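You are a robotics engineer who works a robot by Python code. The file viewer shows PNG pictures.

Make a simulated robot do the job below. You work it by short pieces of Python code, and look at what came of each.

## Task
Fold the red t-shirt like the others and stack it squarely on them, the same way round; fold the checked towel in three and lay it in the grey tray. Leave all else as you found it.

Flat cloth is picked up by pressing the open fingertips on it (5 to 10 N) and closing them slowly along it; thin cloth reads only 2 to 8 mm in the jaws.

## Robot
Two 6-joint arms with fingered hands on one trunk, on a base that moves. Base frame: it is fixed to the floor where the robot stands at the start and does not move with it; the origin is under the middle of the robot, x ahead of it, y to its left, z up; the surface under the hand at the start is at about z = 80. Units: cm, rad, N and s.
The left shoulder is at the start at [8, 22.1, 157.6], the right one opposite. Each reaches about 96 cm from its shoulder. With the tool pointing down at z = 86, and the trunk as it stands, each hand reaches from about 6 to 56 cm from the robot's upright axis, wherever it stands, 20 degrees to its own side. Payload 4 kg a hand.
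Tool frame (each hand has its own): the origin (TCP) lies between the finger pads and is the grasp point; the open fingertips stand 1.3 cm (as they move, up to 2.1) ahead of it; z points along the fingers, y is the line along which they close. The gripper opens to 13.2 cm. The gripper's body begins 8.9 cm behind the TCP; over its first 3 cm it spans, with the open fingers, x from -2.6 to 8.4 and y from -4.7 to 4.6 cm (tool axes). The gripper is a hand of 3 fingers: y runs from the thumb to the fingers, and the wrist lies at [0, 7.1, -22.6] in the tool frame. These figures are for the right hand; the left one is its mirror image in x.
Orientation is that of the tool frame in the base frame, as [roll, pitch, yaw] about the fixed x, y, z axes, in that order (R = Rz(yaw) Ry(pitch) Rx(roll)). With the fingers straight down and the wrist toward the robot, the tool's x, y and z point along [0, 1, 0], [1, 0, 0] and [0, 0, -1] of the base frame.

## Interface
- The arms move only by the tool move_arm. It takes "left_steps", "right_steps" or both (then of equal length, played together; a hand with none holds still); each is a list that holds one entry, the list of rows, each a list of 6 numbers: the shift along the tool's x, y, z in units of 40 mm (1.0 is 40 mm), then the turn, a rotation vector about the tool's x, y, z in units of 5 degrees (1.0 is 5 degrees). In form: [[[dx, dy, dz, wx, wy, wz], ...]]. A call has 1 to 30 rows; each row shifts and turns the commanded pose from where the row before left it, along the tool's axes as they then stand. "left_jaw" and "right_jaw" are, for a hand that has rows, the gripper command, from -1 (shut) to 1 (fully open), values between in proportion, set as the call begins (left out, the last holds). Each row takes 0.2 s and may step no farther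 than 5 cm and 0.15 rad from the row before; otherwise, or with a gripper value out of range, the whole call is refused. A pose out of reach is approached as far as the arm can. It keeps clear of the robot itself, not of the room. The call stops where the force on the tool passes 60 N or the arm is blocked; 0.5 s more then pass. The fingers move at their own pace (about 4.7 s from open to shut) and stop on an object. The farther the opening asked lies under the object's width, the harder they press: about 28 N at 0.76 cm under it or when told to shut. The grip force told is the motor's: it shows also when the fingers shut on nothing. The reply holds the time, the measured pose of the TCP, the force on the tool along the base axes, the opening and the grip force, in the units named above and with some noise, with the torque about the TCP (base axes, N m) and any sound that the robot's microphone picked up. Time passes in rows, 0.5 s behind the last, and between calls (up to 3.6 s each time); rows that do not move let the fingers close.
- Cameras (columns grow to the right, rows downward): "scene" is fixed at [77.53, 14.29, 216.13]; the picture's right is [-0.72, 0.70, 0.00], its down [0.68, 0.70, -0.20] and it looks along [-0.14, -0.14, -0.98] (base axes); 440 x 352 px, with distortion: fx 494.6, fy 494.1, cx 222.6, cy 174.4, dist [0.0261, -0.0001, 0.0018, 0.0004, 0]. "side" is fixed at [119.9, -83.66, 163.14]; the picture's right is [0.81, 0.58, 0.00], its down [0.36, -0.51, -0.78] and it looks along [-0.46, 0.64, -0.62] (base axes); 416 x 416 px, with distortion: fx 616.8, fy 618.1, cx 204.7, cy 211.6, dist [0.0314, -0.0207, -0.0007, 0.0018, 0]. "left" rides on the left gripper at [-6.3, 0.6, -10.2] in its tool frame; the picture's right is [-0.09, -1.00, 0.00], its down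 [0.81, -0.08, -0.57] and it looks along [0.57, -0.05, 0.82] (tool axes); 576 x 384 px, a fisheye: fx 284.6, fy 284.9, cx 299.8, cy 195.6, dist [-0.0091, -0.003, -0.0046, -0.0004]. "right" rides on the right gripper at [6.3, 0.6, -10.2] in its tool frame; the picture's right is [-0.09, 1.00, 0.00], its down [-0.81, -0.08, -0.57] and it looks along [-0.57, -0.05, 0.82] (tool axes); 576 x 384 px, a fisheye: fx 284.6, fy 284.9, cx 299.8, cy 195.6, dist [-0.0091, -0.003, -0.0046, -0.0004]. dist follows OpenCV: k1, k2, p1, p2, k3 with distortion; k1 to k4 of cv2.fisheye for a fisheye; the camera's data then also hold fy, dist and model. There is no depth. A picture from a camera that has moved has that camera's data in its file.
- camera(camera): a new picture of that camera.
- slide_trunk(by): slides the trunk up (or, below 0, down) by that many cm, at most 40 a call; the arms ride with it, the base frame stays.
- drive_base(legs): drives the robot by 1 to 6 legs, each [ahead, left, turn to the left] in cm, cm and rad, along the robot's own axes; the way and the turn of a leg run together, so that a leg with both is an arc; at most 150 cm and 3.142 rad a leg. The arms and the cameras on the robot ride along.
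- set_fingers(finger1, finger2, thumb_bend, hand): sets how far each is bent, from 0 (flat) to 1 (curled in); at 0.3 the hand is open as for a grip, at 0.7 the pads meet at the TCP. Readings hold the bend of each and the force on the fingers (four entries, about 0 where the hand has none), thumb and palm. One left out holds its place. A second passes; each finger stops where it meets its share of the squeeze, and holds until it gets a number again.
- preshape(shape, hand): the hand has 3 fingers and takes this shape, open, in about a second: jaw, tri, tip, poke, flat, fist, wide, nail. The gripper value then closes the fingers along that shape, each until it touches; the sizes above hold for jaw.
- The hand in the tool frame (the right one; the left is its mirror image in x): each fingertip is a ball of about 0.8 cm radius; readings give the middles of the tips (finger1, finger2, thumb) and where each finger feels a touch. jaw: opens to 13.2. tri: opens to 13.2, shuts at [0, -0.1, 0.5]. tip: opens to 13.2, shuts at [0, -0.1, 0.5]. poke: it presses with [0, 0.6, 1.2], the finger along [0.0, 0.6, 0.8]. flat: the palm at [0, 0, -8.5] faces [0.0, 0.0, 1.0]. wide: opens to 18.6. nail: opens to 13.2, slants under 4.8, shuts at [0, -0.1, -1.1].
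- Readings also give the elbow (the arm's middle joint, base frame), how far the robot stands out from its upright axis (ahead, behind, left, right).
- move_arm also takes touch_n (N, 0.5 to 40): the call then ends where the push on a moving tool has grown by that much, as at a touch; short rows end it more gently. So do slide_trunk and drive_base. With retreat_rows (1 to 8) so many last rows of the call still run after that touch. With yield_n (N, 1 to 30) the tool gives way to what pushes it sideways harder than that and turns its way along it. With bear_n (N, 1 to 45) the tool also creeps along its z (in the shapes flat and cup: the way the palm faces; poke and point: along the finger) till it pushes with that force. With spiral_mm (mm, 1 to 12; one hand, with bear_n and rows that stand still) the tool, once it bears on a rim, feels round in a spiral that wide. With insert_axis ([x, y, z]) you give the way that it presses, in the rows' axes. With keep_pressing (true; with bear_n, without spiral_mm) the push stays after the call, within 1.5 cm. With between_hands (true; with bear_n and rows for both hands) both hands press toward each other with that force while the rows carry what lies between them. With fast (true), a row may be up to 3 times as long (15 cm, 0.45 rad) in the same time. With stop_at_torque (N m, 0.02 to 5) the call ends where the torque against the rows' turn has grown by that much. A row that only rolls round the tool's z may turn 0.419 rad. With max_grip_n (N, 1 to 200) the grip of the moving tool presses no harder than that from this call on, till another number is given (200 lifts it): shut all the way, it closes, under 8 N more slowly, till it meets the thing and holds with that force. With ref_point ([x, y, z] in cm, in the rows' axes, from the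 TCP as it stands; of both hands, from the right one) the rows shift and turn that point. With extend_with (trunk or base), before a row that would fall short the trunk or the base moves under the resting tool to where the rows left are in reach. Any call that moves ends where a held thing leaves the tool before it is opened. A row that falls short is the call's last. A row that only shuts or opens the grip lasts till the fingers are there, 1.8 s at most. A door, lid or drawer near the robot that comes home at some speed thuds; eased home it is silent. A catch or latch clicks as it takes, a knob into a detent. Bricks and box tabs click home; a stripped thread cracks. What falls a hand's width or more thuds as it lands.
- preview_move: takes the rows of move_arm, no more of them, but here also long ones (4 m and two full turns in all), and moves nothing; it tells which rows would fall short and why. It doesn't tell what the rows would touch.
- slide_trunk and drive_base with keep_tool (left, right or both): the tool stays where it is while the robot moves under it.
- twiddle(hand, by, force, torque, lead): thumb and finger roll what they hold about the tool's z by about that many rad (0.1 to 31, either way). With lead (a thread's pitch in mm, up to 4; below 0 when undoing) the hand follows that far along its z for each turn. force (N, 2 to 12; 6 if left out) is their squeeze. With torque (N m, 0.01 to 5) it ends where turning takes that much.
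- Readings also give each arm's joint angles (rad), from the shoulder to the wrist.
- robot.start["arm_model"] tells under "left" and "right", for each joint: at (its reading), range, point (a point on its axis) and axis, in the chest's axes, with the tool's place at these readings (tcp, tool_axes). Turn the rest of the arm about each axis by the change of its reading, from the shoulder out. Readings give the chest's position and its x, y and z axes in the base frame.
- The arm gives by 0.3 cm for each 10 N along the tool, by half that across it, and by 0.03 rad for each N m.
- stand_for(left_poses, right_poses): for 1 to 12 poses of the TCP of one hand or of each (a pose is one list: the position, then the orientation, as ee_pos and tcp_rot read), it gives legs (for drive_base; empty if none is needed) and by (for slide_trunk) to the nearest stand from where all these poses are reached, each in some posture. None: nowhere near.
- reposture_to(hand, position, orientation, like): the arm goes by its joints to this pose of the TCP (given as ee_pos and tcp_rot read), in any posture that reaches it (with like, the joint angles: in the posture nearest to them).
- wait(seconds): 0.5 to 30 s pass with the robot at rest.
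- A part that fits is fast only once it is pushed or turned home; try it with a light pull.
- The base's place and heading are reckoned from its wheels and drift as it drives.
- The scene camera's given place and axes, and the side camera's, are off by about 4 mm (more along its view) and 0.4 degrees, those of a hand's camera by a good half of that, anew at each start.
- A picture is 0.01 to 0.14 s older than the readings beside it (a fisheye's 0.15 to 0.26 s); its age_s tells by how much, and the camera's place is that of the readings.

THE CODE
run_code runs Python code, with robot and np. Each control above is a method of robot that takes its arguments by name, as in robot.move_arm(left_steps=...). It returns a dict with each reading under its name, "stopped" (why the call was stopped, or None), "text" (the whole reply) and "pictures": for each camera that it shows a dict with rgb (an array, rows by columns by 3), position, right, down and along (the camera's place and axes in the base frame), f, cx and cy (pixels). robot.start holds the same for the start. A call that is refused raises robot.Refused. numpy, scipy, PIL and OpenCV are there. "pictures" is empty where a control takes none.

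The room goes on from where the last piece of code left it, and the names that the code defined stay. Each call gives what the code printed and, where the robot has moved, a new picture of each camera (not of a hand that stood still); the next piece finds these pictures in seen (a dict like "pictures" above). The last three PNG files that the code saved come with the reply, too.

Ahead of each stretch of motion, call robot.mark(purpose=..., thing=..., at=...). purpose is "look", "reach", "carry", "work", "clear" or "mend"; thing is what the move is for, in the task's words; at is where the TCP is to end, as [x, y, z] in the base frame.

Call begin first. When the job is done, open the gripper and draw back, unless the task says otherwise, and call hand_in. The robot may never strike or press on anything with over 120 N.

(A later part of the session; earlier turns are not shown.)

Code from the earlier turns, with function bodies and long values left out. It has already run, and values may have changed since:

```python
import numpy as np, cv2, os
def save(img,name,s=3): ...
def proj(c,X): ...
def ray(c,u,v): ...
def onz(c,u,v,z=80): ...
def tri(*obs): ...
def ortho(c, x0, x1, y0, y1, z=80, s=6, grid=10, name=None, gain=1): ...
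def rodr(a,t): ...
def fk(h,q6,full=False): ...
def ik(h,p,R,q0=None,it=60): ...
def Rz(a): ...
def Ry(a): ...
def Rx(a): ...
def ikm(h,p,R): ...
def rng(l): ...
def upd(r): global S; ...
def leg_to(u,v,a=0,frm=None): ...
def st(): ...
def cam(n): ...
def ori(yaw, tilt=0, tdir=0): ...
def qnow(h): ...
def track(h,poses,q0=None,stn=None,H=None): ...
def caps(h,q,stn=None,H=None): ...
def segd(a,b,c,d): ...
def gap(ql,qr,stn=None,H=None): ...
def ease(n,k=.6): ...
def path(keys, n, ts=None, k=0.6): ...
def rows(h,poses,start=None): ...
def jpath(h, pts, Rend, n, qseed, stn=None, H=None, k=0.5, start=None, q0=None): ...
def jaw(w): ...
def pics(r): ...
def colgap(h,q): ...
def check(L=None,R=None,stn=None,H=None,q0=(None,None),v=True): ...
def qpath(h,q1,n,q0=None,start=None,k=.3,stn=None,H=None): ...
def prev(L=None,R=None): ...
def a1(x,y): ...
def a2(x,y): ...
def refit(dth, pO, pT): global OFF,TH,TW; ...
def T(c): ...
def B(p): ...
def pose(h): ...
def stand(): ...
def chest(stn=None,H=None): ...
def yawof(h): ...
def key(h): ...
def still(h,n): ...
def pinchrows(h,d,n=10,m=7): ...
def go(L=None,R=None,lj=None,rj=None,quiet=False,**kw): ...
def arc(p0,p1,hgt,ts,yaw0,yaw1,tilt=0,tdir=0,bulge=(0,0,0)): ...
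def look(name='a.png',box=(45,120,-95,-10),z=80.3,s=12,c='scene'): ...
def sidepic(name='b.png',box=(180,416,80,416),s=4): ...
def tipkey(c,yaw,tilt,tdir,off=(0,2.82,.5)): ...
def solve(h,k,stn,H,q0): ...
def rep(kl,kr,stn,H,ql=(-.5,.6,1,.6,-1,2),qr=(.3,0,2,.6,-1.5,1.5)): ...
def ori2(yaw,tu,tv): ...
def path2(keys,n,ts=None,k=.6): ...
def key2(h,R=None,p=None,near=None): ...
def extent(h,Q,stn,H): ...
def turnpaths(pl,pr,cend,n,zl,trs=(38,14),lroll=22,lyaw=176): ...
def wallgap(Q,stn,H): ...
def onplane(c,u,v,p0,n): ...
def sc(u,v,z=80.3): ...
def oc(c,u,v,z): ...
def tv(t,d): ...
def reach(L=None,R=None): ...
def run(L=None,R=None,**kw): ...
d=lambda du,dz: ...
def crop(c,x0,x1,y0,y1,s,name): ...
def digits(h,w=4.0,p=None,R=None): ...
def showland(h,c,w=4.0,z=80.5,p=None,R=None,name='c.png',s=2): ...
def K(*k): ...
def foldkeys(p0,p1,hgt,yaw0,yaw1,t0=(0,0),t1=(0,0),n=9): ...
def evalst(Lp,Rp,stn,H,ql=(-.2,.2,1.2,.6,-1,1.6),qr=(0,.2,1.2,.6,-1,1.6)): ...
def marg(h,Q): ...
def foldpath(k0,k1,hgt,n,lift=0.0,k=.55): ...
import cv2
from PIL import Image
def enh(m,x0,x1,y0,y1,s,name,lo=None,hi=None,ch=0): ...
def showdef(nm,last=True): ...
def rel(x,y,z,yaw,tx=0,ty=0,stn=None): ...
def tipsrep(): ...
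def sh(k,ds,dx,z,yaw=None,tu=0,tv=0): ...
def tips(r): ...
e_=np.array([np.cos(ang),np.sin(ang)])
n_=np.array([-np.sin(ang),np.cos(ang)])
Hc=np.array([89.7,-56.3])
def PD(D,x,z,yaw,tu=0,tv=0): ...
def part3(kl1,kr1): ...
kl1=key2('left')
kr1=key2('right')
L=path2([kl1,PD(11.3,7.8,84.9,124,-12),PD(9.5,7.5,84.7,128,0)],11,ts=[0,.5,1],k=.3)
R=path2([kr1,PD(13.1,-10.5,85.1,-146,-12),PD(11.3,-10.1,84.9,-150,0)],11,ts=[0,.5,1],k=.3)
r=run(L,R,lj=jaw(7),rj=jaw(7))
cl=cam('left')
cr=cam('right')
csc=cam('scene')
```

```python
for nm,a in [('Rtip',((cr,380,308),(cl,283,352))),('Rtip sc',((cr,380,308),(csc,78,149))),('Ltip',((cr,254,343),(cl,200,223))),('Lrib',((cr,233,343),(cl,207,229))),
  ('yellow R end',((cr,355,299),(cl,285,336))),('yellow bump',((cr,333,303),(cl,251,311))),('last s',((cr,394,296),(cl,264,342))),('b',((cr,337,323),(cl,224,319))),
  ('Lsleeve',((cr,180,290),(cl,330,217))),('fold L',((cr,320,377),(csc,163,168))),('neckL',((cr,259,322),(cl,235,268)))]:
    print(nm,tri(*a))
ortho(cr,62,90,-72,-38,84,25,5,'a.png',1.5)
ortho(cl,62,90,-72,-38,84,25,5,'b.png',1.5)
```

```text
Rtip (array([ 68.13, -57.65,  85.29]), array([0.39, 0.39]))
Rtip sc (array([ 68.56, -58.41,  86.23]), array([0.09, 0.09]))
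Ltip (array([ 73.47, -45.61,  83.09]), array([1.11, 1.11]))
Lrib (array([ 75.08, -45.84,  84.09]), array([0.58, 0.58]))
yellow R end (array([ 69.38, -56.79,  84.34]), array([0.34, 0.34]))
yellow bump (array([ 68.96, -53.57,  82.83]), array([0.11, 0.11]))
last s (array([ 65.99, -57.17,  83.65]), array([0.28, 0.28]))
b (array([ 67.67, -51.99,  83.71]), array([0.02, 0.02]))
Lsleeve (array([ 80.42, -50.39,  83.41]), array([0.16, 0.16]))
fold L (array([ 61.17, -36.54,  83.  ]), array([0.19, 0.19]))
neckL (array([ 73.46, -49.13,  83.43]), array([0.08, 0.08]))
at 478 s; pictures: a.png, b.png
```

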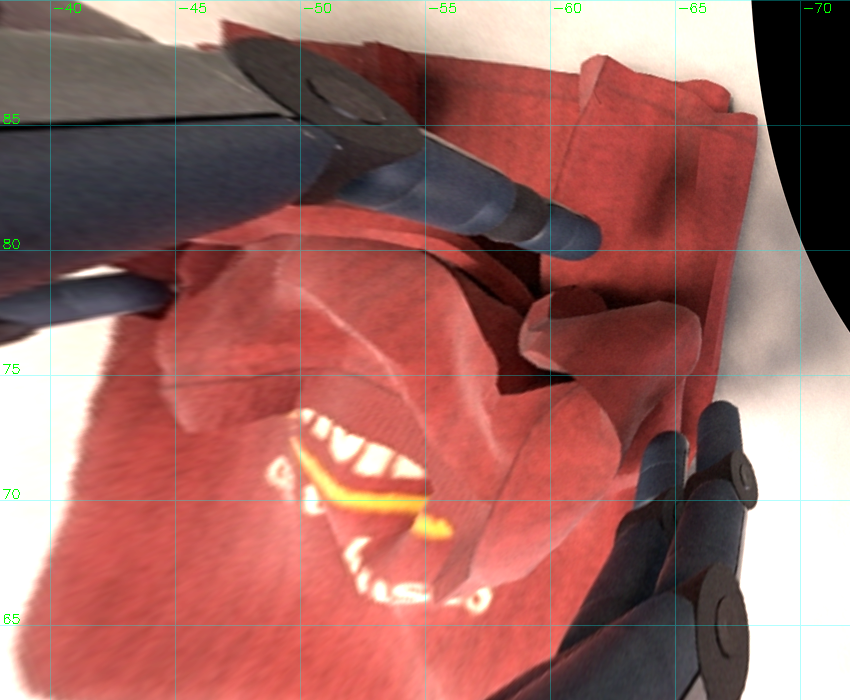

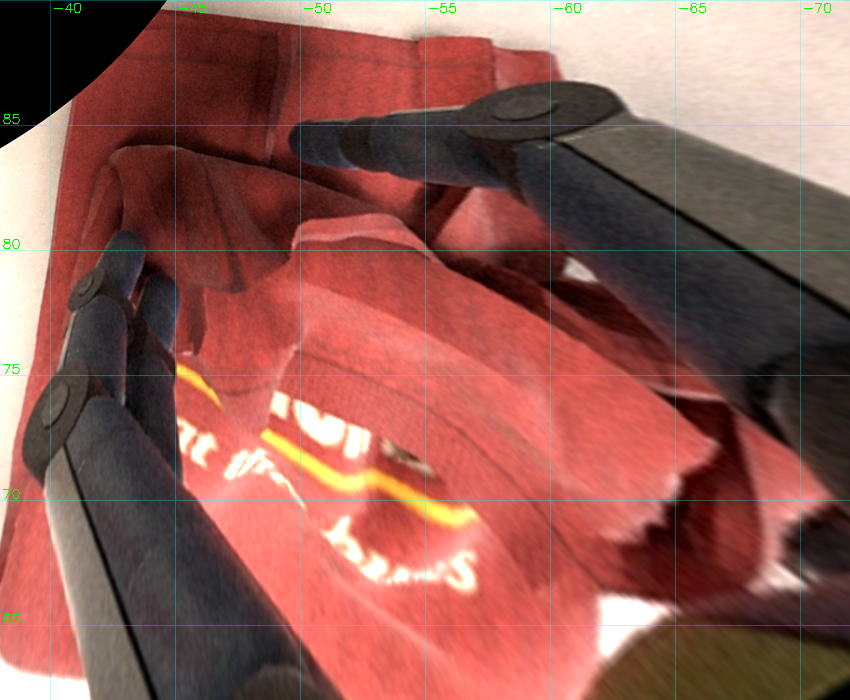

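```python
kl1=key2('left'); kr1=key2('right')
ks=PD(25.0,0.1,84.5,-101.5,28,-3)
print([d.round(1) for d in digits('right',10,*K(*ks))])
L=path2([kl1,PD(9.5,9,90,128,0),PD(8,22,94,128,0),PD(8,24,94,128,0)],18,ts=[0,.25,.75,1])
R=path2([kr1,PD(12,-9.5,90.5,-145,3),PD(24,-1.5,91,-110,22,-2),PD(25.5,0.1,86.5,-101.5,28,-3)],18,ts=[0,.25,.75,1])
robot.mark(purpose='work',thing='red t-shirt, smooth the collar',at=B(PD(-4,0,84,0)[:3]))
r=run(L,R,rj=jaw(10),lj=jaw(5.4))
cr=cam('right'); showland('right',cr,10,83.5,name='c.png')
look('a.png',(45,105,-80,-25),83,14,c='scene')
sidepic('b.png',(180,416,40,400),3)
```

```text
[array([ 65.3, -57.2,  84.9]), array([ 63.2, -56.8,  83.8]), array([ 66.6, -45.6,  83.9])]
left err 0.02 margin [1.65 1.44 1.13 2.31 0.74 0.55] maxdq 0.05 elbow z 115 qend [ 0.12  0.34  1.37  0.55 -1.27  2.21] step 2.6 0.001
right err 0.02 margin [1.27 0.96 0.72 2.4  0.95 0.51] maxdq 0.08 elbow z 112 qend [-0.59 -0.19  1.72  0.36 -0.81  1.89] step 2.9 0.127
gap 8.6
column [np.float64(15.5), np.float64(10.6)]
t 482.0 stopped None stand [ 21.105 -44.977  -0.138] H 149.57
left [ 86.66 -31.19  94.02] y [-0.61  0.79  0.  ] z [ 0.    0.01 -1.  ] F [ 0.1 -0.8  0.5] w 5.34 g 0.1 q [ 0.11  0.33  1.39  0.54 -1.28  2.22]
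right [ 64.77 -51.07  86.34] y [-0.21 -0.98  0.05] z [ 0.45 -0.15 -0.88] F [ 0.1 -0.3  0.5] w 9.89 g 0.0 q [-0.6  -0.2   1.72  0.35 -0.8   1.9 ]
at 482 s; pictures: scene, right, left, side, c.png, a.png, b.png
```

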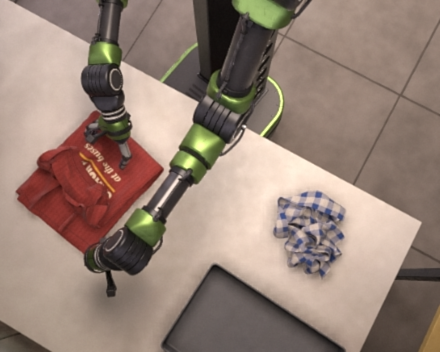

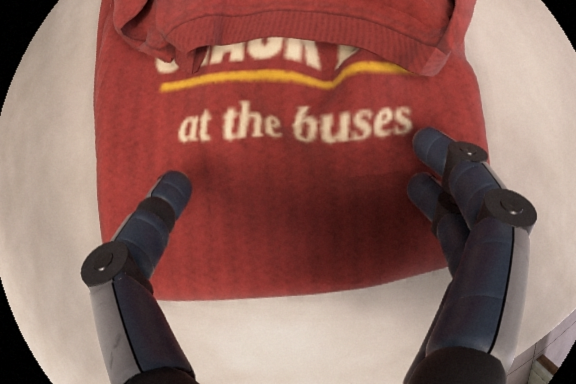

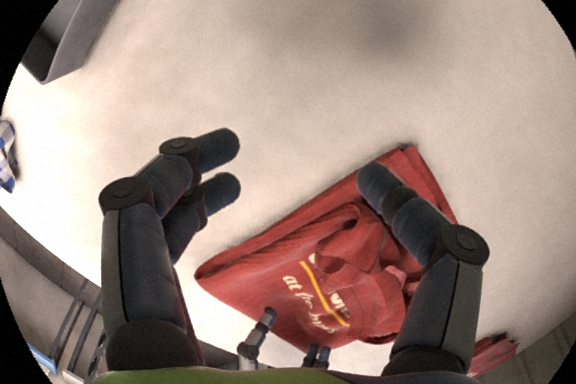

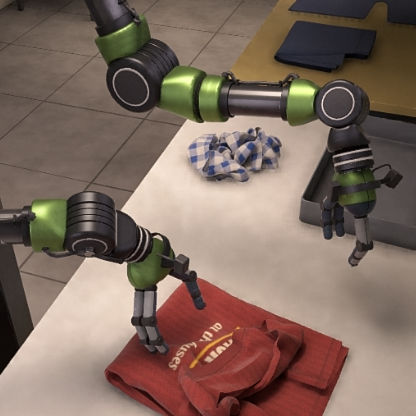

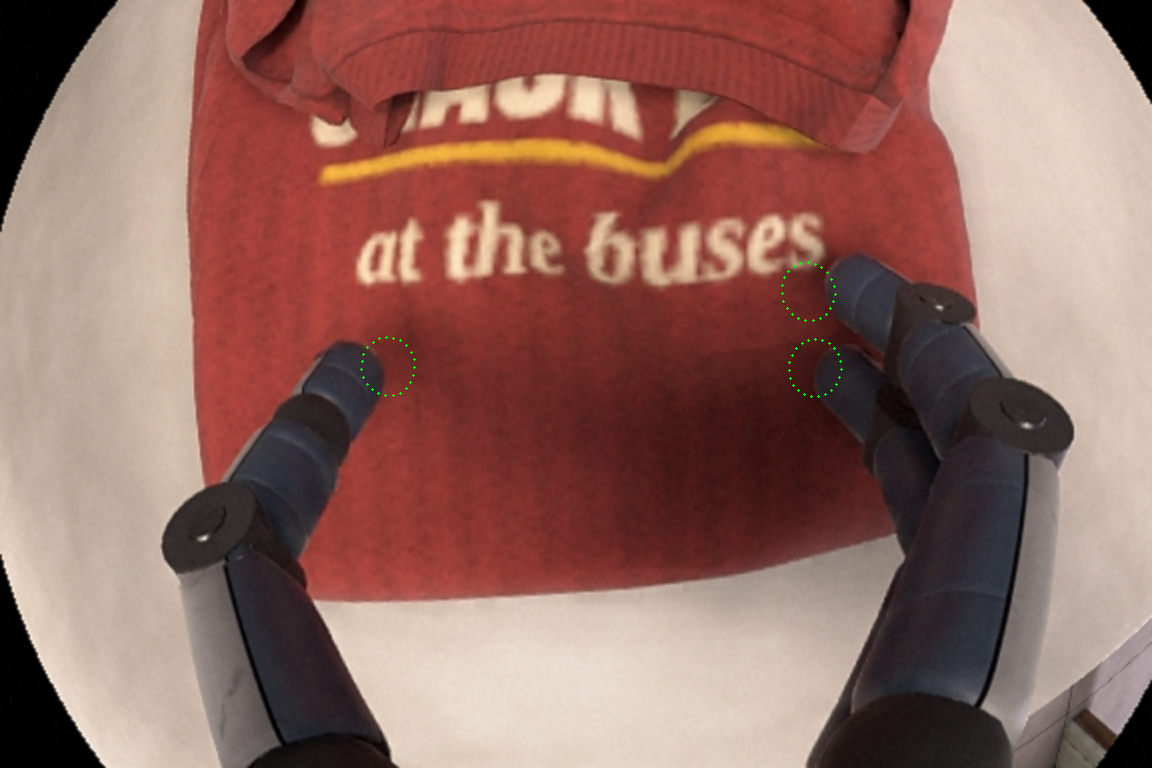

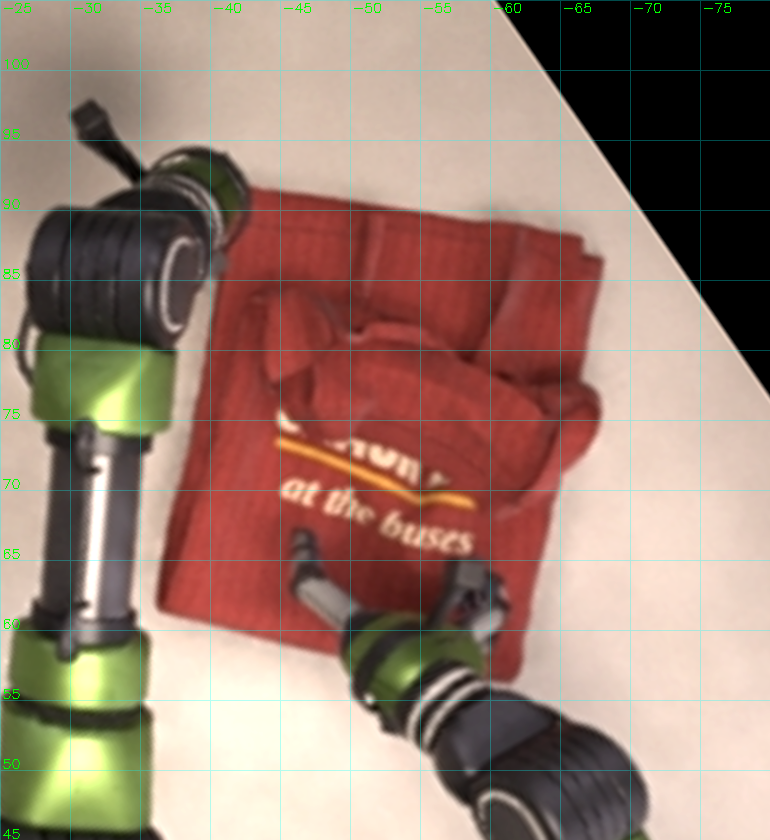

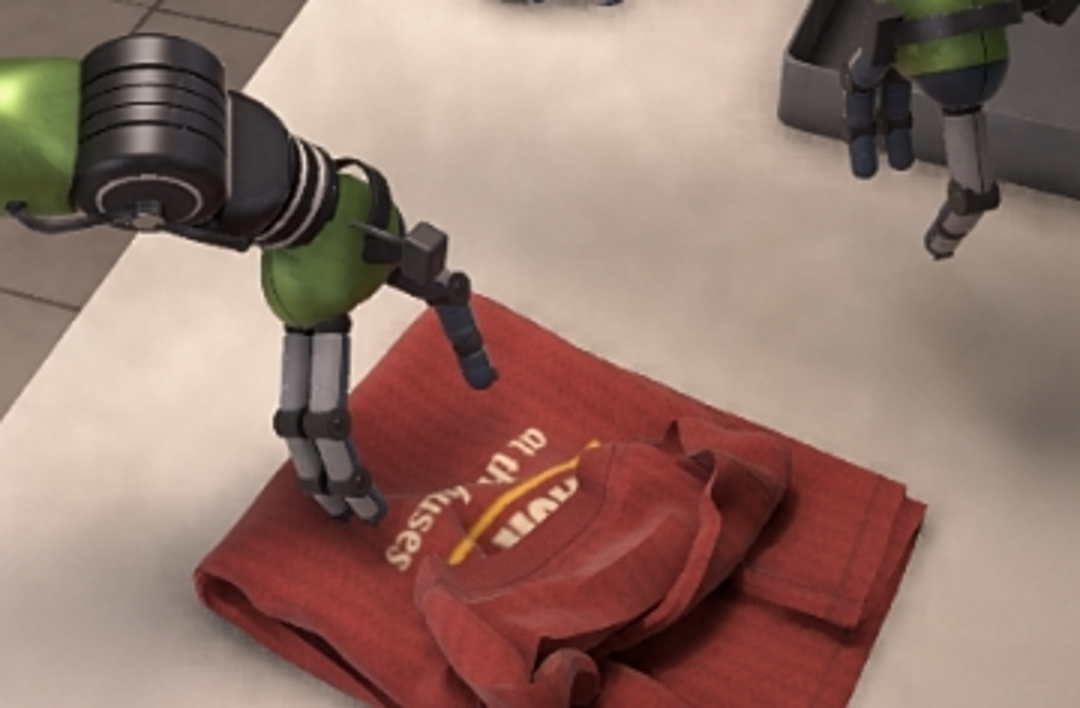

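```python
cs=cam('side'); csc=cam('scene')
for nm,a in [('a',((cr,186,130),(cs,218.3,326))),('s',((cr,403,121),(cs,172.7,366))),('Ltip',((cr,182,53),(cs,234.3,330.7))),('Rtip',((cr,432,75),(cs,182.7,364.3))),('yL',((cr,161,87),(cs,239.5,327.3))),('yR',((cr,408,70),(cs,190.5,367.5)))]:
    print(nm,tri(*a))
```

```text
a (array([ 69.95, -44.64,  79.88]), array([0.08, 0.08]))
s (array([ 66.29, -57.56,  82.96]), array([0.2, 0.2]))
Ltip (array([ 73.72, -46.9 ,  82.95]), array([0.4, 0.4]))
Rtip (array([ 68.27, -58.73,  85.65]), array([0.41, 0.41]))
yL (array([ 73.61, -43.72,  80.06]), array([0.17, 0.17]))
yR (array([ 69.15, -58.08,  84.39]), array([0.54, 0.54]))
at 482 s; pictures: none, as the robot has not moved
```

```python
cl=cam('left'); crop(cl,260,420,190,350,6,'a.png'); crop(cr,100,480,0,170,3,'b.png')
```

```text
at 482 s; pictures: a.png, b.png
```

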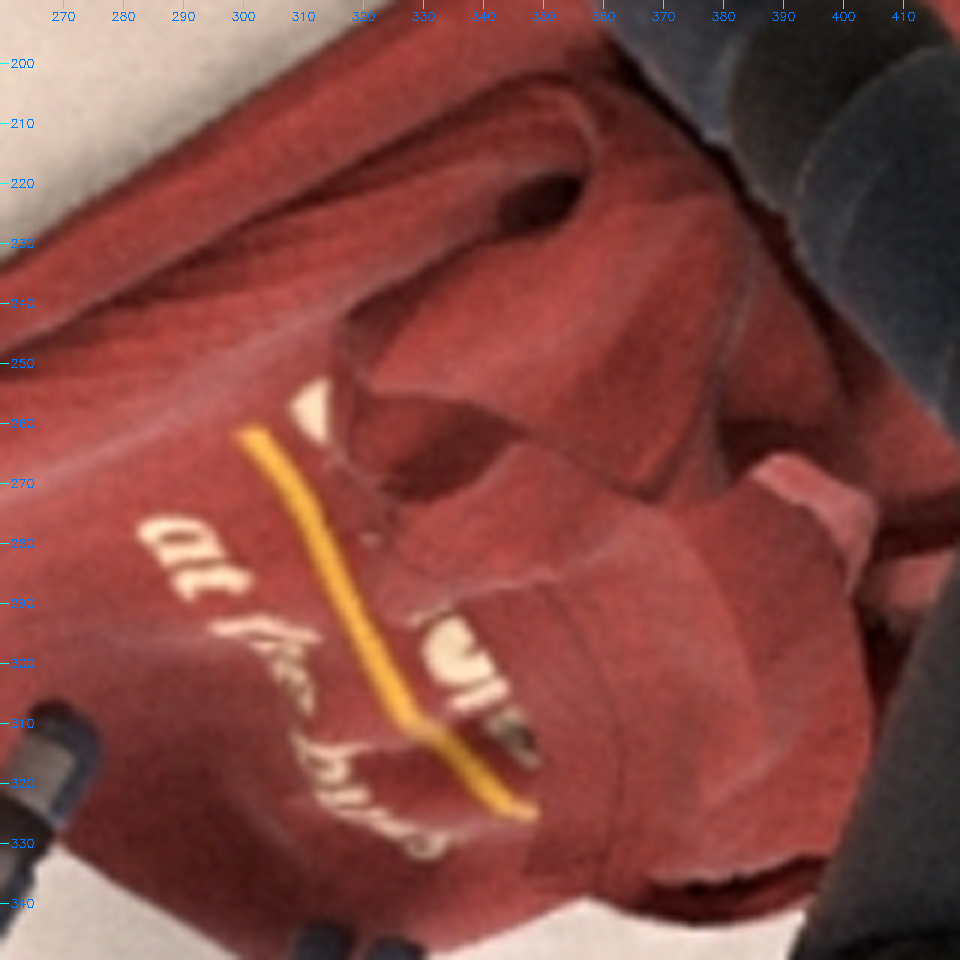

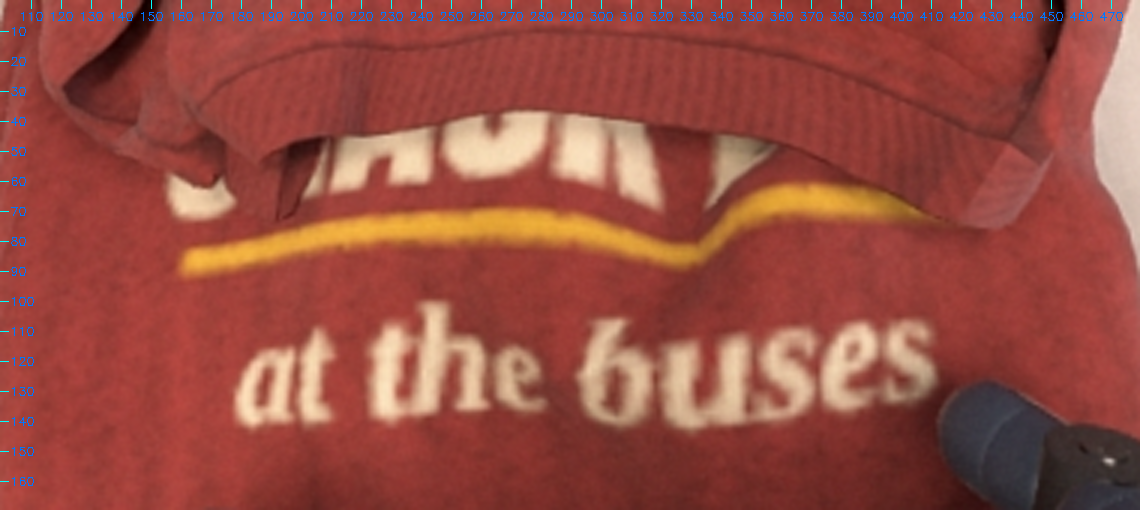

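```python
for nm,a in [('a',((cr,186,129),(cl,287,279))),('yL',((cr,161,87),(cl,300,262))),('ybump',((cr,328,85),(cl,329,311))),('s',((cr,403,121),(cl,330,330))),('Lrib',((cr,186,53),(cl,325,290))),('Ltip',((cr,193,72),(cl,316,267))),('Rtip',((cr,432,75),(cl,348,334))),('h',((cr,245,104),(cl,311,295)))]:
    print(nm,tri(*a))
```

```text
a (array([ 69.55, -45.17,  81.73]), array([0.11, 0.11]))
yL (array([ 72.96, -44.17,  81.66]), array([0.07, 0.07]))
ybump (array([ 68.98, -53.82,  82.74]), array([0.34, 0.34]))
s (array([ 65.93, -57.21,  83.43]), array([0.25, 0.25]))
Lrib (array([ 73.33, -47.37,  84.36]), array([0.26, 0.26]))
Ltip (array([ 73.25, -46.49,  81.26]), array([0.01, 0.01]))
Rtip (array([ 67.87, -59.21,  84.43]), array([0.41, 0.41]))
h (array([ 69.62, -49.26,  82.29]), array([0.05, 0.05]))
at 482 s; pictures: none, as the robot has not moved
```

```python
kr1=key2('right')
R=path2([kr1,PD(23.5,-0.7,84.0,-101.5,27,-4),PD(12,-0.7,83.9,-101.5,25,-4),PD(2,-0.6,83.6,-101.5,20,-3),PD(-5,-0.5,83.6,-101.5,18,-2),PD(-7,-0.5,87,-101.5,18,-2)],28,ts=[0,.12,.42,.7,.9,1],k=.3)
r=run(None,R)
look('a.png',(45,105,-80,-25),82,14,c='scene')
sidepic('b.png',(180,416,40,400),3)
cl=cam('left'); crop(cl,180,540,110,370,3,'c.png')
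```

```text
right err 3.65 margin [1.28 0.97 0.   1.92 1.13 1.12] maxdq 0.34 elbow z 112 qend [-0.22  0.97  0.03  0.87 -0.69  1.15] step 1.7 0.016
gap 16.5
column [np.float64(10.8)]
Traceback (most recent call last):
  File "code182", line 3, in <module>
    r=run(None,R)
  File "code69", line 9, in run
    check(L,R); reach(L,R); return go(L,R,**kw)
                ~~~~~^^^^^
  File "code69", line 7, in reach
    if 'every row is in reach' not in t: raise Exception(t[:900])
                                         ^^^^^^^^^^^^^^^^^^^^^^^^
Exception: right hand would fall short: row 22, 23, 24, 25 (row 22: the arm is stretched; short by 1.1 cm and 0.0 rad; the last pose is in reach with the trunk moved by -5.0 cm; with extend_with the robot looks for a place from which the rows are in reach)
right fingertips at the last pose, as now bent (base frame): [[111.0, -31.9, 87.1], [108.7, -32.1, 86.3], [108.7, -20.4, 86.4]]
at 482 s; pictures: scene, side
```

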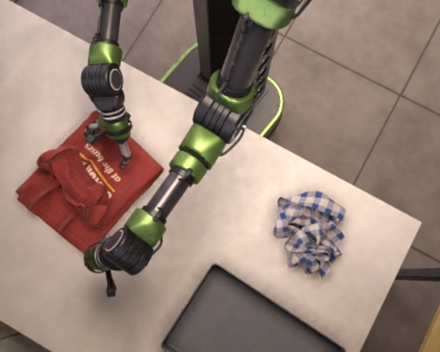

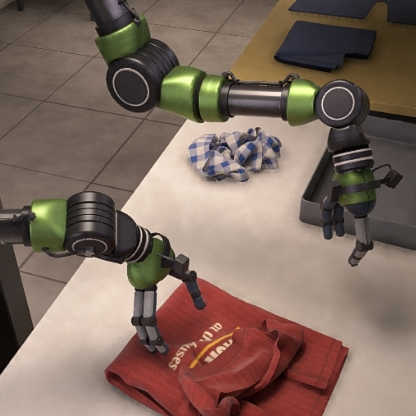

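```python
R=path2([kr1,PD(23.5,-0.7,84.0,-101.5,27,-4),PD(12,-0.7,83.9,-101.5,27,-4),PD(2,-0.6,83.7,-104,29,-3),PD(-4.5,-0.5,83.7,-108,33,-2),PD(-6,-0.5,87,-110,33,-2)],28,ts=[0,.12,.42,.7,.9,1],k=.3)
for i in (5,12,19,25): print([d.round(1) for d in digits('right',10,*R[i])])
r=run(None,R)
look('a.png',(45,105,-80,-25),82,14,c='scene')
sidepic('b.png',(180,416,40,400),3)
cl=cam('left'); crop(cl,180,540,110,370,3,'c.png')
```

```text
[array([ 68.2, -58.8,  84.5]), array([ 66.1, -58.4,  83.4]), array([ 69.6, -47.2,  83.2])]
[array([ 79.2, -60.8,  84.4]), array([ 77.1, -60.4,  83.3]), array([ 80.6, -49.2,  83.1])]
[array([ 88.9, -62.8,  84. ]), array([ 86.9, -62.2,  82.8]), array([ 90.8, -51.2,  83.2])]
[array([ 94.2, -63.8,  84.7]), array([ 92.3, -63.1,  83.4]), array([ 96.9, -52.4,  84.5])]
right err 0.47 margin [1.28 0.97 0.   1.49 1.17 1.12] maxdq 0.25 elbow z 112 qend [-0.26  0.89  0.03  1.36 -0.45  0.68] step 1.7 0.023
gap 16.5
column [np.float64(10.8)]
t 489.0 stopped None stand [ 21.105 -44.977  -0.138] H 149.6
left [ 86.67 -31.19  94.  ] y [-0.61  0.79  0.  ] z [ 0.    0.01 -1.  ] F [-0.4 -0.4 -0.2] w 5.34 g 0.2 q [ 0.11  0.33  1.4   0.54 -1.28  2.22]
right [ 95.45 -58.08  86.97] y [-0.33 -0.94 -0.04] z [ 0.53 -0.15 -0.84] F [ 0.7 -0.7  0.1] w 9.91 g 0.0 q [-0.26  0.61  0.6   0.89 -0.57  1.22]
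at 489 s; pictures: scene, right, side, a.png, b.png, c.png
```

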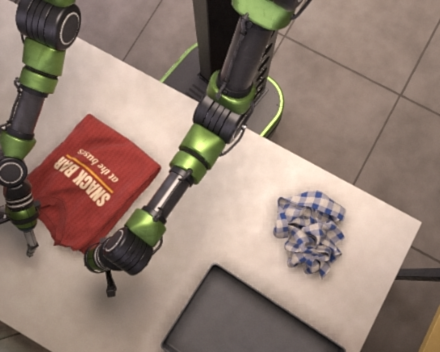

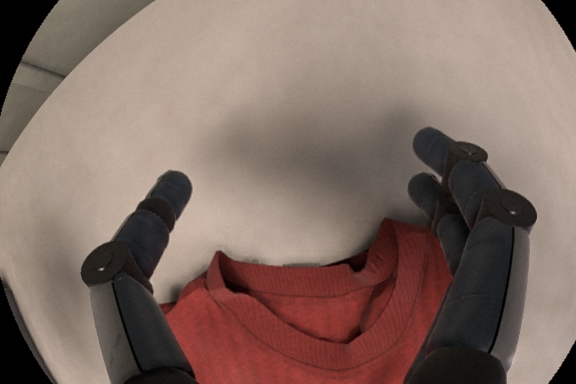

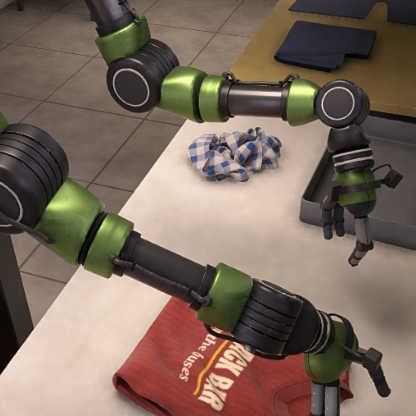

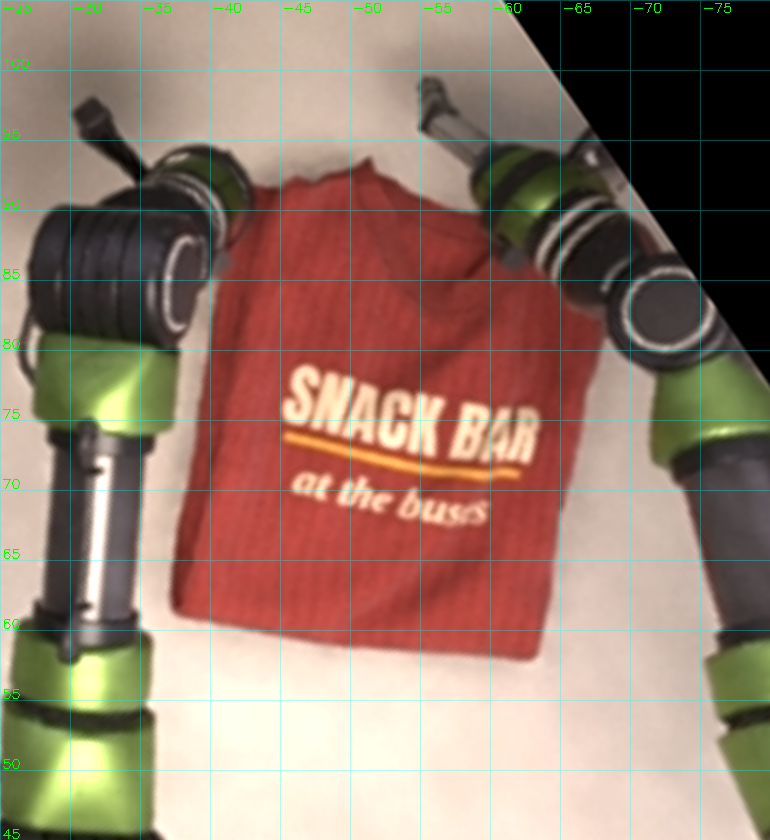

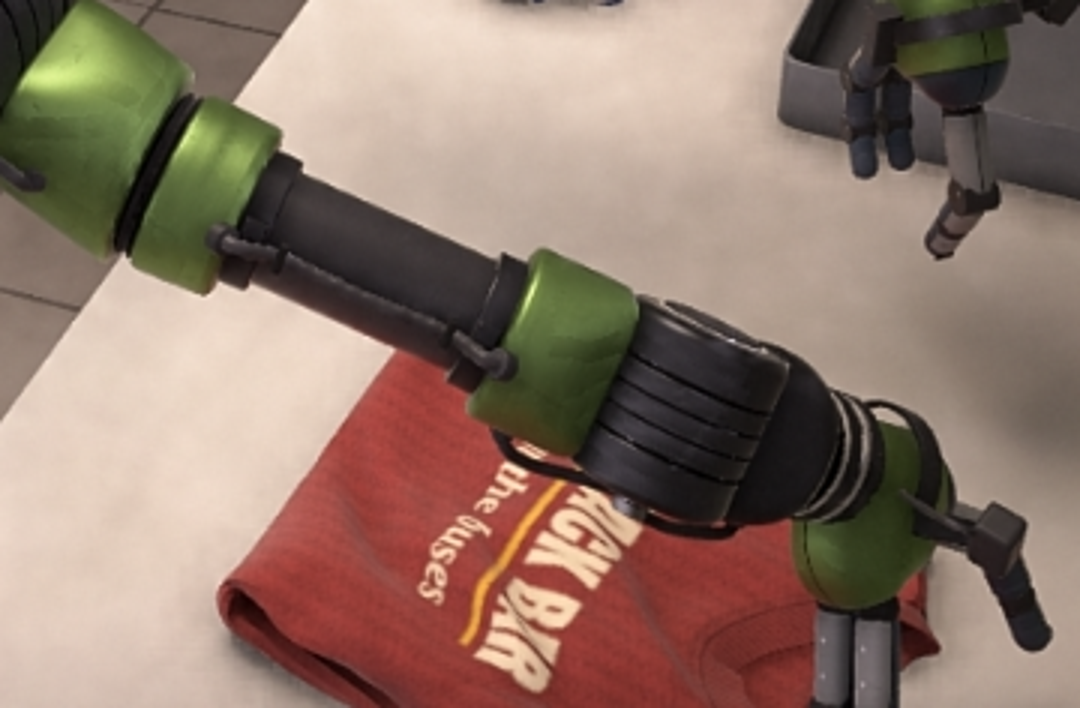

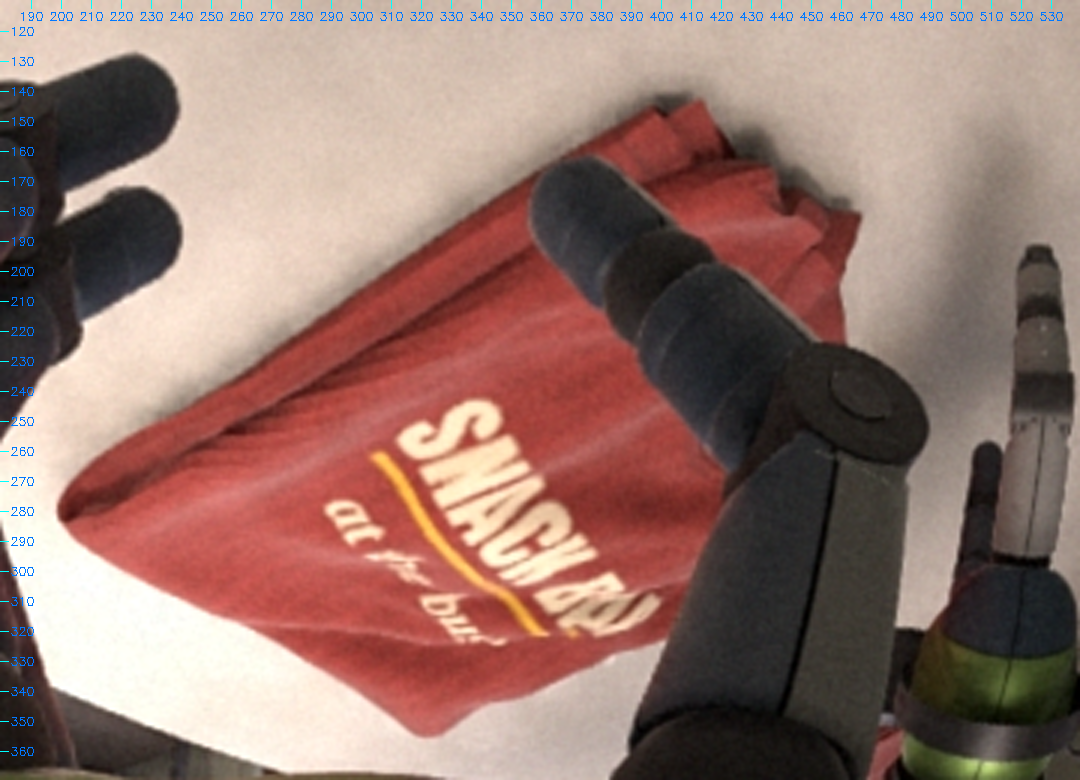

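```python
kl1=key2('left'); kr1=key2('right')
L=path2([kl1,PD(4.5,9.5,89.5,128,0)],12)
R=path2([kr1,PD(-1,-5,91,-128,17),PD(4.5,-9.5,89.5,-150,0)],12)
robot.mark(purpose='reach',thing='folded red t-shirt, shoulders',at=B(PD(4.3,9,82,0)[:3]))
r=run(L,R,lj=jaw(5.4),rj=jaw(5.4))
cl=cam('left'); cr=cam('right')
def orthoD(c,D0,D1,x0,x1,z,s,name,gain=1.4,grid=5,marks=()):
    Ds=D0+(np.arange(int((D1-D0)*s))+.5)/s; xs=x1-(np.arange(int((x1-x0)*s))+.5)/s
    DD,XX=np.meshgrid(Ds,xs,indexing='ij'); P_=Hc-DD[...,None]*e_+XX[...,None]*n_
    uv=proj(c,np.concatenate([P_,np.full(DD.shape+(1,),float(z))],-1)).astype(np.float32)
    im=np.clip(cv2.remap(c['rgb'],uv[...,0],uv[...,1],cv2.INTER_CUBIC).astype(float)*gain,0,255).astype(np.uint8); o=im.copy()
    for D in range(int(np.ceil(D0/grid)*grid),int(D1)+1,grid): cv2.line(o,(0,int((D-D0)*s)),(im.shape[1],int((D-D0)*s)),(0,255,255),1)
    for x in range(int(np.ceil(x0/grid)*grid),int(x1)+1,grid): cv2.line(o,(int((x1-x)*s),0),(int((x1-x)*s),im.shape[0]),(0,255,255),1)
    im=cv2.addWeighted(o,.3,im,.7,0)
    for D in range(int(np.ceil(D0/grid)*grid),int(D1)+1,grid): cv2.putText(im,str(D),(2,int((D-D0)*s)-2),0,.45,(0,255,0),1)
    for x in range(int(np.ceil(x0/grid)*grid),int(x1)+1,grid): cv2.putText(im,str(x),(int((x1-x)*s)+2,12),0,.45,(0,255,0),1)
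    for q in marks:
        d=np.array(q[:2])-Hc; cv2.circle(im,(int((x1-d@n_)*s),int((-d@e_-D0)*s)),int(.8*s),(0,255,0),1)
    Image.fromarray(im).save(name)
mk=digits('left',5.4)+digits('right',5.4)
orthoD(cl,-8,18,-18,18,81.5,26,'a.png',marks=mk); orthoD(cr,-8,18,-18,18,81.5,26,'b.png',marks=mk)
orthoD(cam('scene'),-10,40,-22,22,81.5,16,'c.png',1.15,marks=mk)
```

```text
left err 0.02 margin [1.7  1.49 1.05 2.33 0.75 0.61] maxdq 0.03 elbow z 116 qend [-0.17  0.44  1.09  0.46 -0.97  2.39] step 1.7 0.001
right err 0.02 margin [1.62 1.53 0.6  2.01 1.03 0.51] maxdq 0.14 elbow z 116 qend [-0.14  0.38  1.18  0.4  -0.97  2.49] step 1.6 0.1
gap 9.8
column [np.float64(16.7), np.float64(16.6)]
t 492.6 stopped None stand [ 21.105 -44.977  -0.138] H 149.6
left [ 87.17 -46.15  89.6 ] y [-0.61  0.79 -0.  ] z [ 0. -0. -1.] F [-0.3 -0.2  0.3] w 5.34 g 0.1 q [-0.17  0.42  1.12  0.45 -0.98  2.4 ]
right [ 83.47 -64.77  89.56] y [-0.86 -0.5  -0.  ] z [-0.    0.01 -1.  ] F [0.3 0.2 0.5] w 5.37 g 0.1 q [-0.13  0.37  1.21  0.41 -0.99  2.49]
at 493 s; pictures: scene, right, left, side, a.png, b.png, c.png
```

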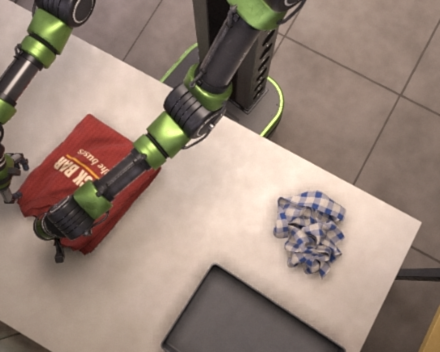

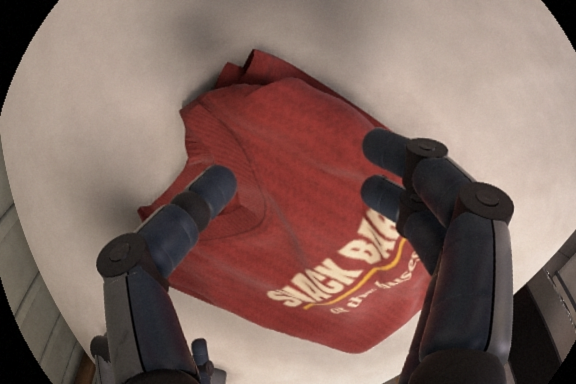

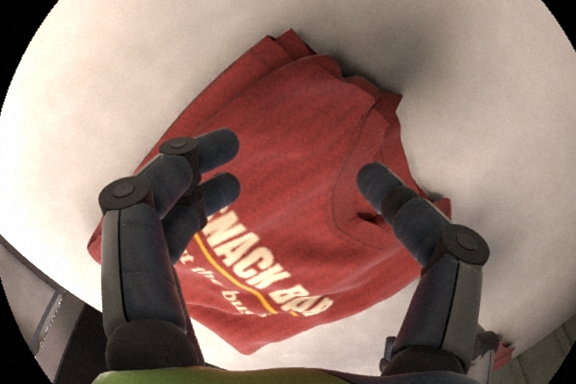

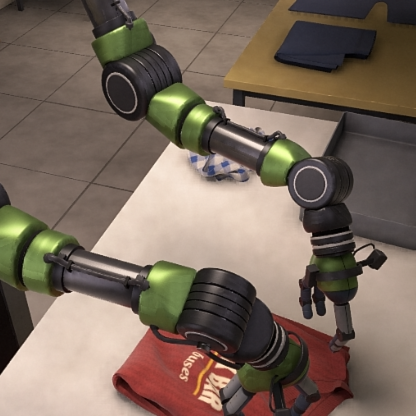

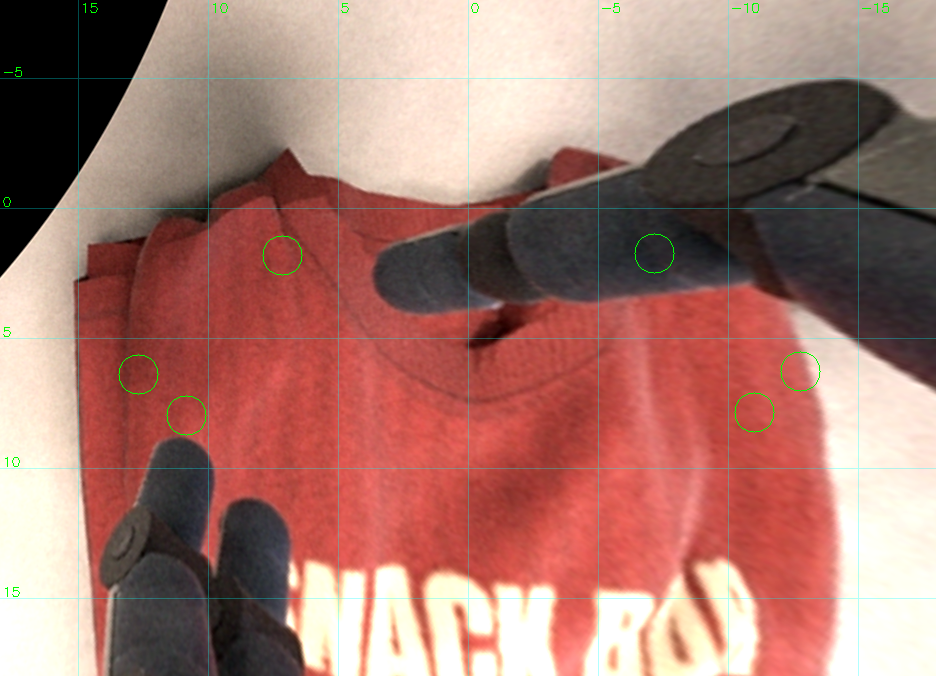

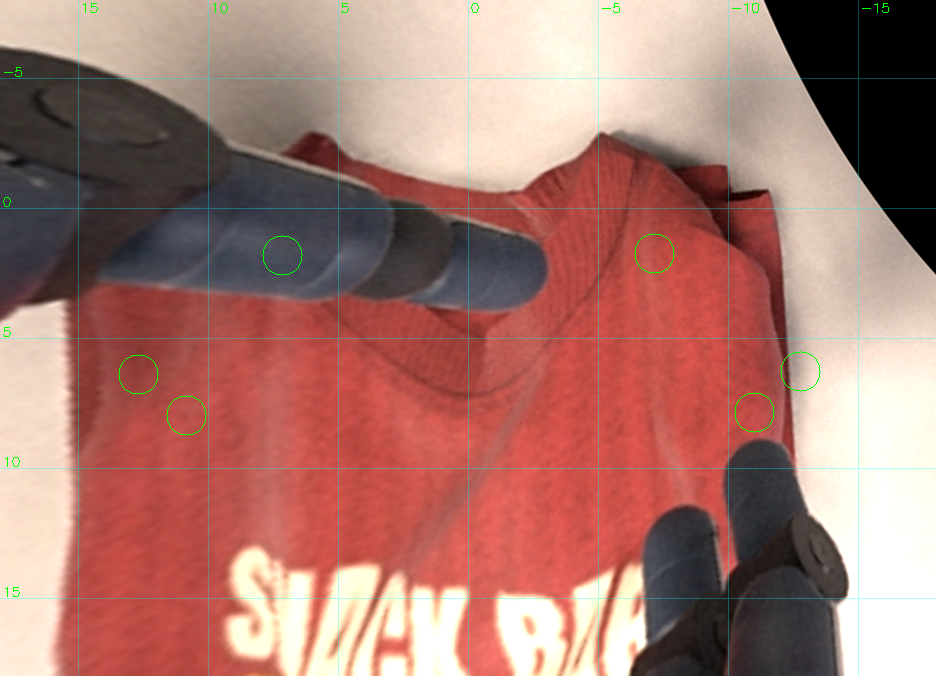

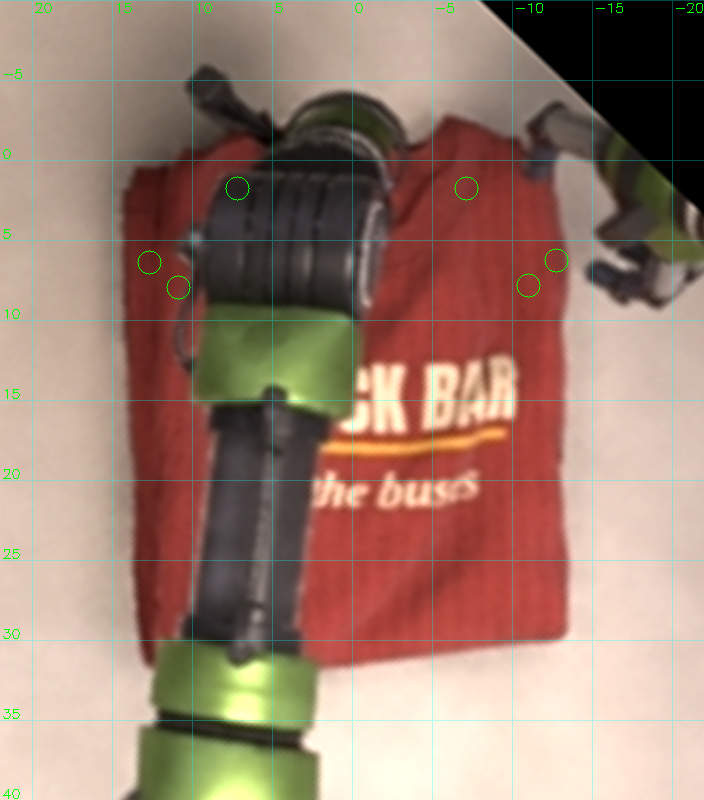

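```python
kl1=key2('left'); kr1=key2('right')
L=path2([kl1,PD(5.6,10.0,85.5,128,0),PD(5.6,10.0,82.9,128,0)],8,ts=[0,.5,1])
R=path2([kr1,PD(4.1,-7.7,85.8,-149,0),PD(4.1,-7.7,83.3,-149,0)],8,ts=[0,.5,1])
r=run(L,R,quiet=True)
r=go(still('left',7),still('right',7),bear_n=9)
cl=cam('left'); cr=cam('right')
sidepic('b.png',(250,416,100,400),3)
```

```text
left err 0.02 margin [1.7  1.58 0.81 2.32 1.05 0.62] maxdq 0.05 elbow z 117 qend [-0.16  0.46  0.85  0.54 -0.79  2.25] step 1.3 0.001
right err 0.02 margin [1.7  1.54 0.83 2.39 1.05 0.53] maxdq 0.06 elbow z 116 qend [-0.17  0.46  0.87  0.48 -0.76  2.38] step 1.3 0.005
gap 8.6
column [np.float64(17.0), np.float64(16.7)]
t 496.9 stopped None stand [ 21.105 -44.977  -0.138] H 149.61
left [ 86.26 -45.44  82.12] y [-0.61  0.79 -0.  ] z [ 0.  0. -1.] F [-1.3  0.4  8.7] w 5.41 g 0.0 q [-0.16  0.47  0.83  0.56 -0.77  2.23]
right [ 84.14 -62.97  82.35] y [-0.86 -0.52  0.  ] z [-0. -0. -1.] F [-0.9 -1.   5.7] w 5.43 g 0.0 q [-0.17  0.47  0.83  0.49 -0.73  2.36]
at 497 s; pictures: scene, right, left, side, b.png
```

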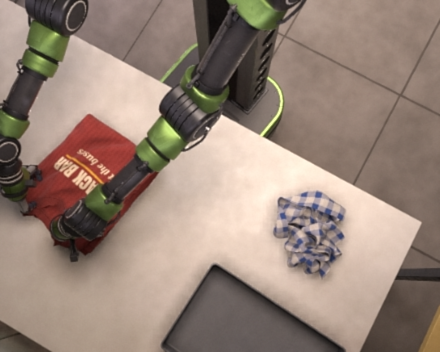

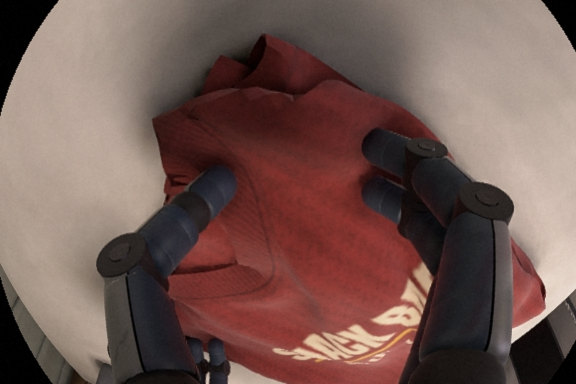

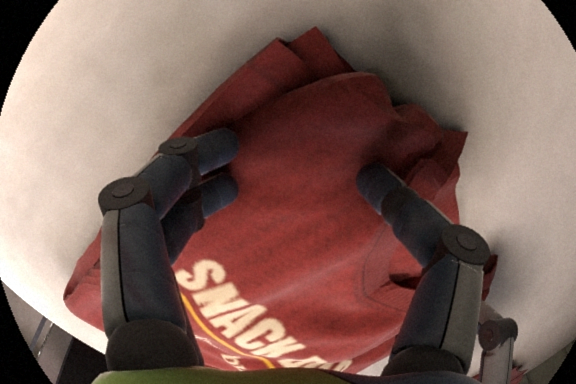

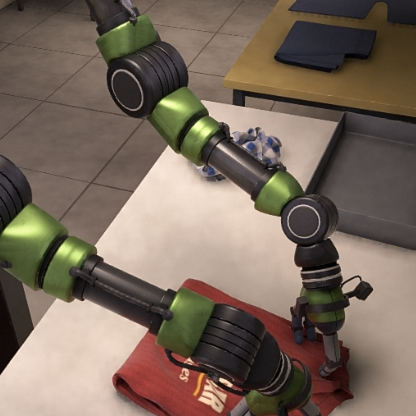

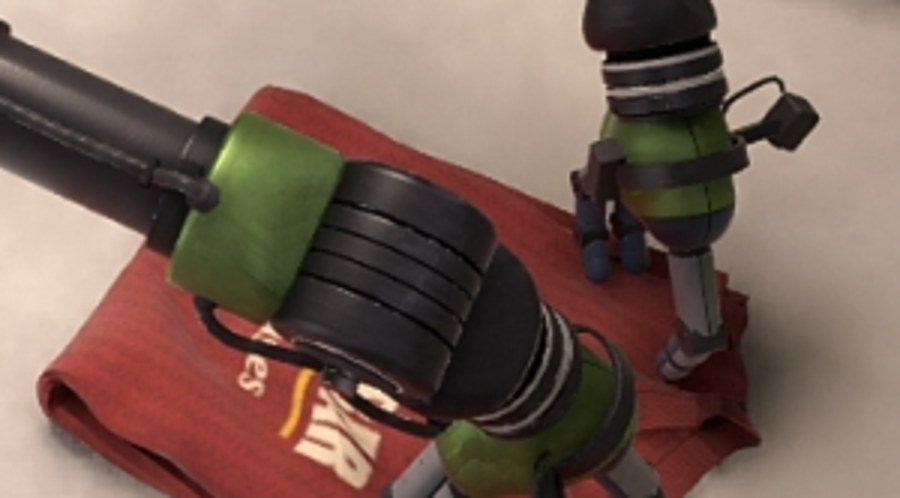

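```python
r=go(still('left',2),still('right',2),bear_n=9,quiet=True)
r=go(pinchrows('left',-2.1,13,9),pinchrows('right',-2.1,13,9),lj=-1,rj=-1,bear_n=9); tips(r)
cl=cam('left'); cr=cam('right')
save(cl['rgb'],'a.png',2); save(cr['rgb'],'b.png',2)
sidepic('c.png',(250,416,100,400),3)
```

```text
t 500.6 stopped None stand [ 21.105 -44.977  -0.138] H 149.6
left [ 87.59 -47.    82.02] y [-0.62  0.79 -0.  ] z [-0. -0. -1.] F [-0.6  1.   6.2] w 0.85 g 27.6 q [-0.18  0.55  0.68  0.58 -0.71  2.21]
right [ 86.  -62.   82.2] y [-0.86 -0.51  0.01] z [-0.01 -0.   -1.  ] F [-2.1 -1.3  6.7] w 1.42 g 28.6 q [-0.19  0.56  0.68  0.51 -0.67  2.34]
{'left': ([[-1.2, 1.3, 0.57], [1.29, 1.53, 0.16], [-0.01, 0.17, -0.14]], 27.6), 'right': ([[1.2, 2.14, 0.42], [-1.18, 2.48, 0.25], [-0.03, 0.3, 0.01]], 28.6)}
at 501 s; pictures: scene, right, left, side, a.png, b.png, c.png
```

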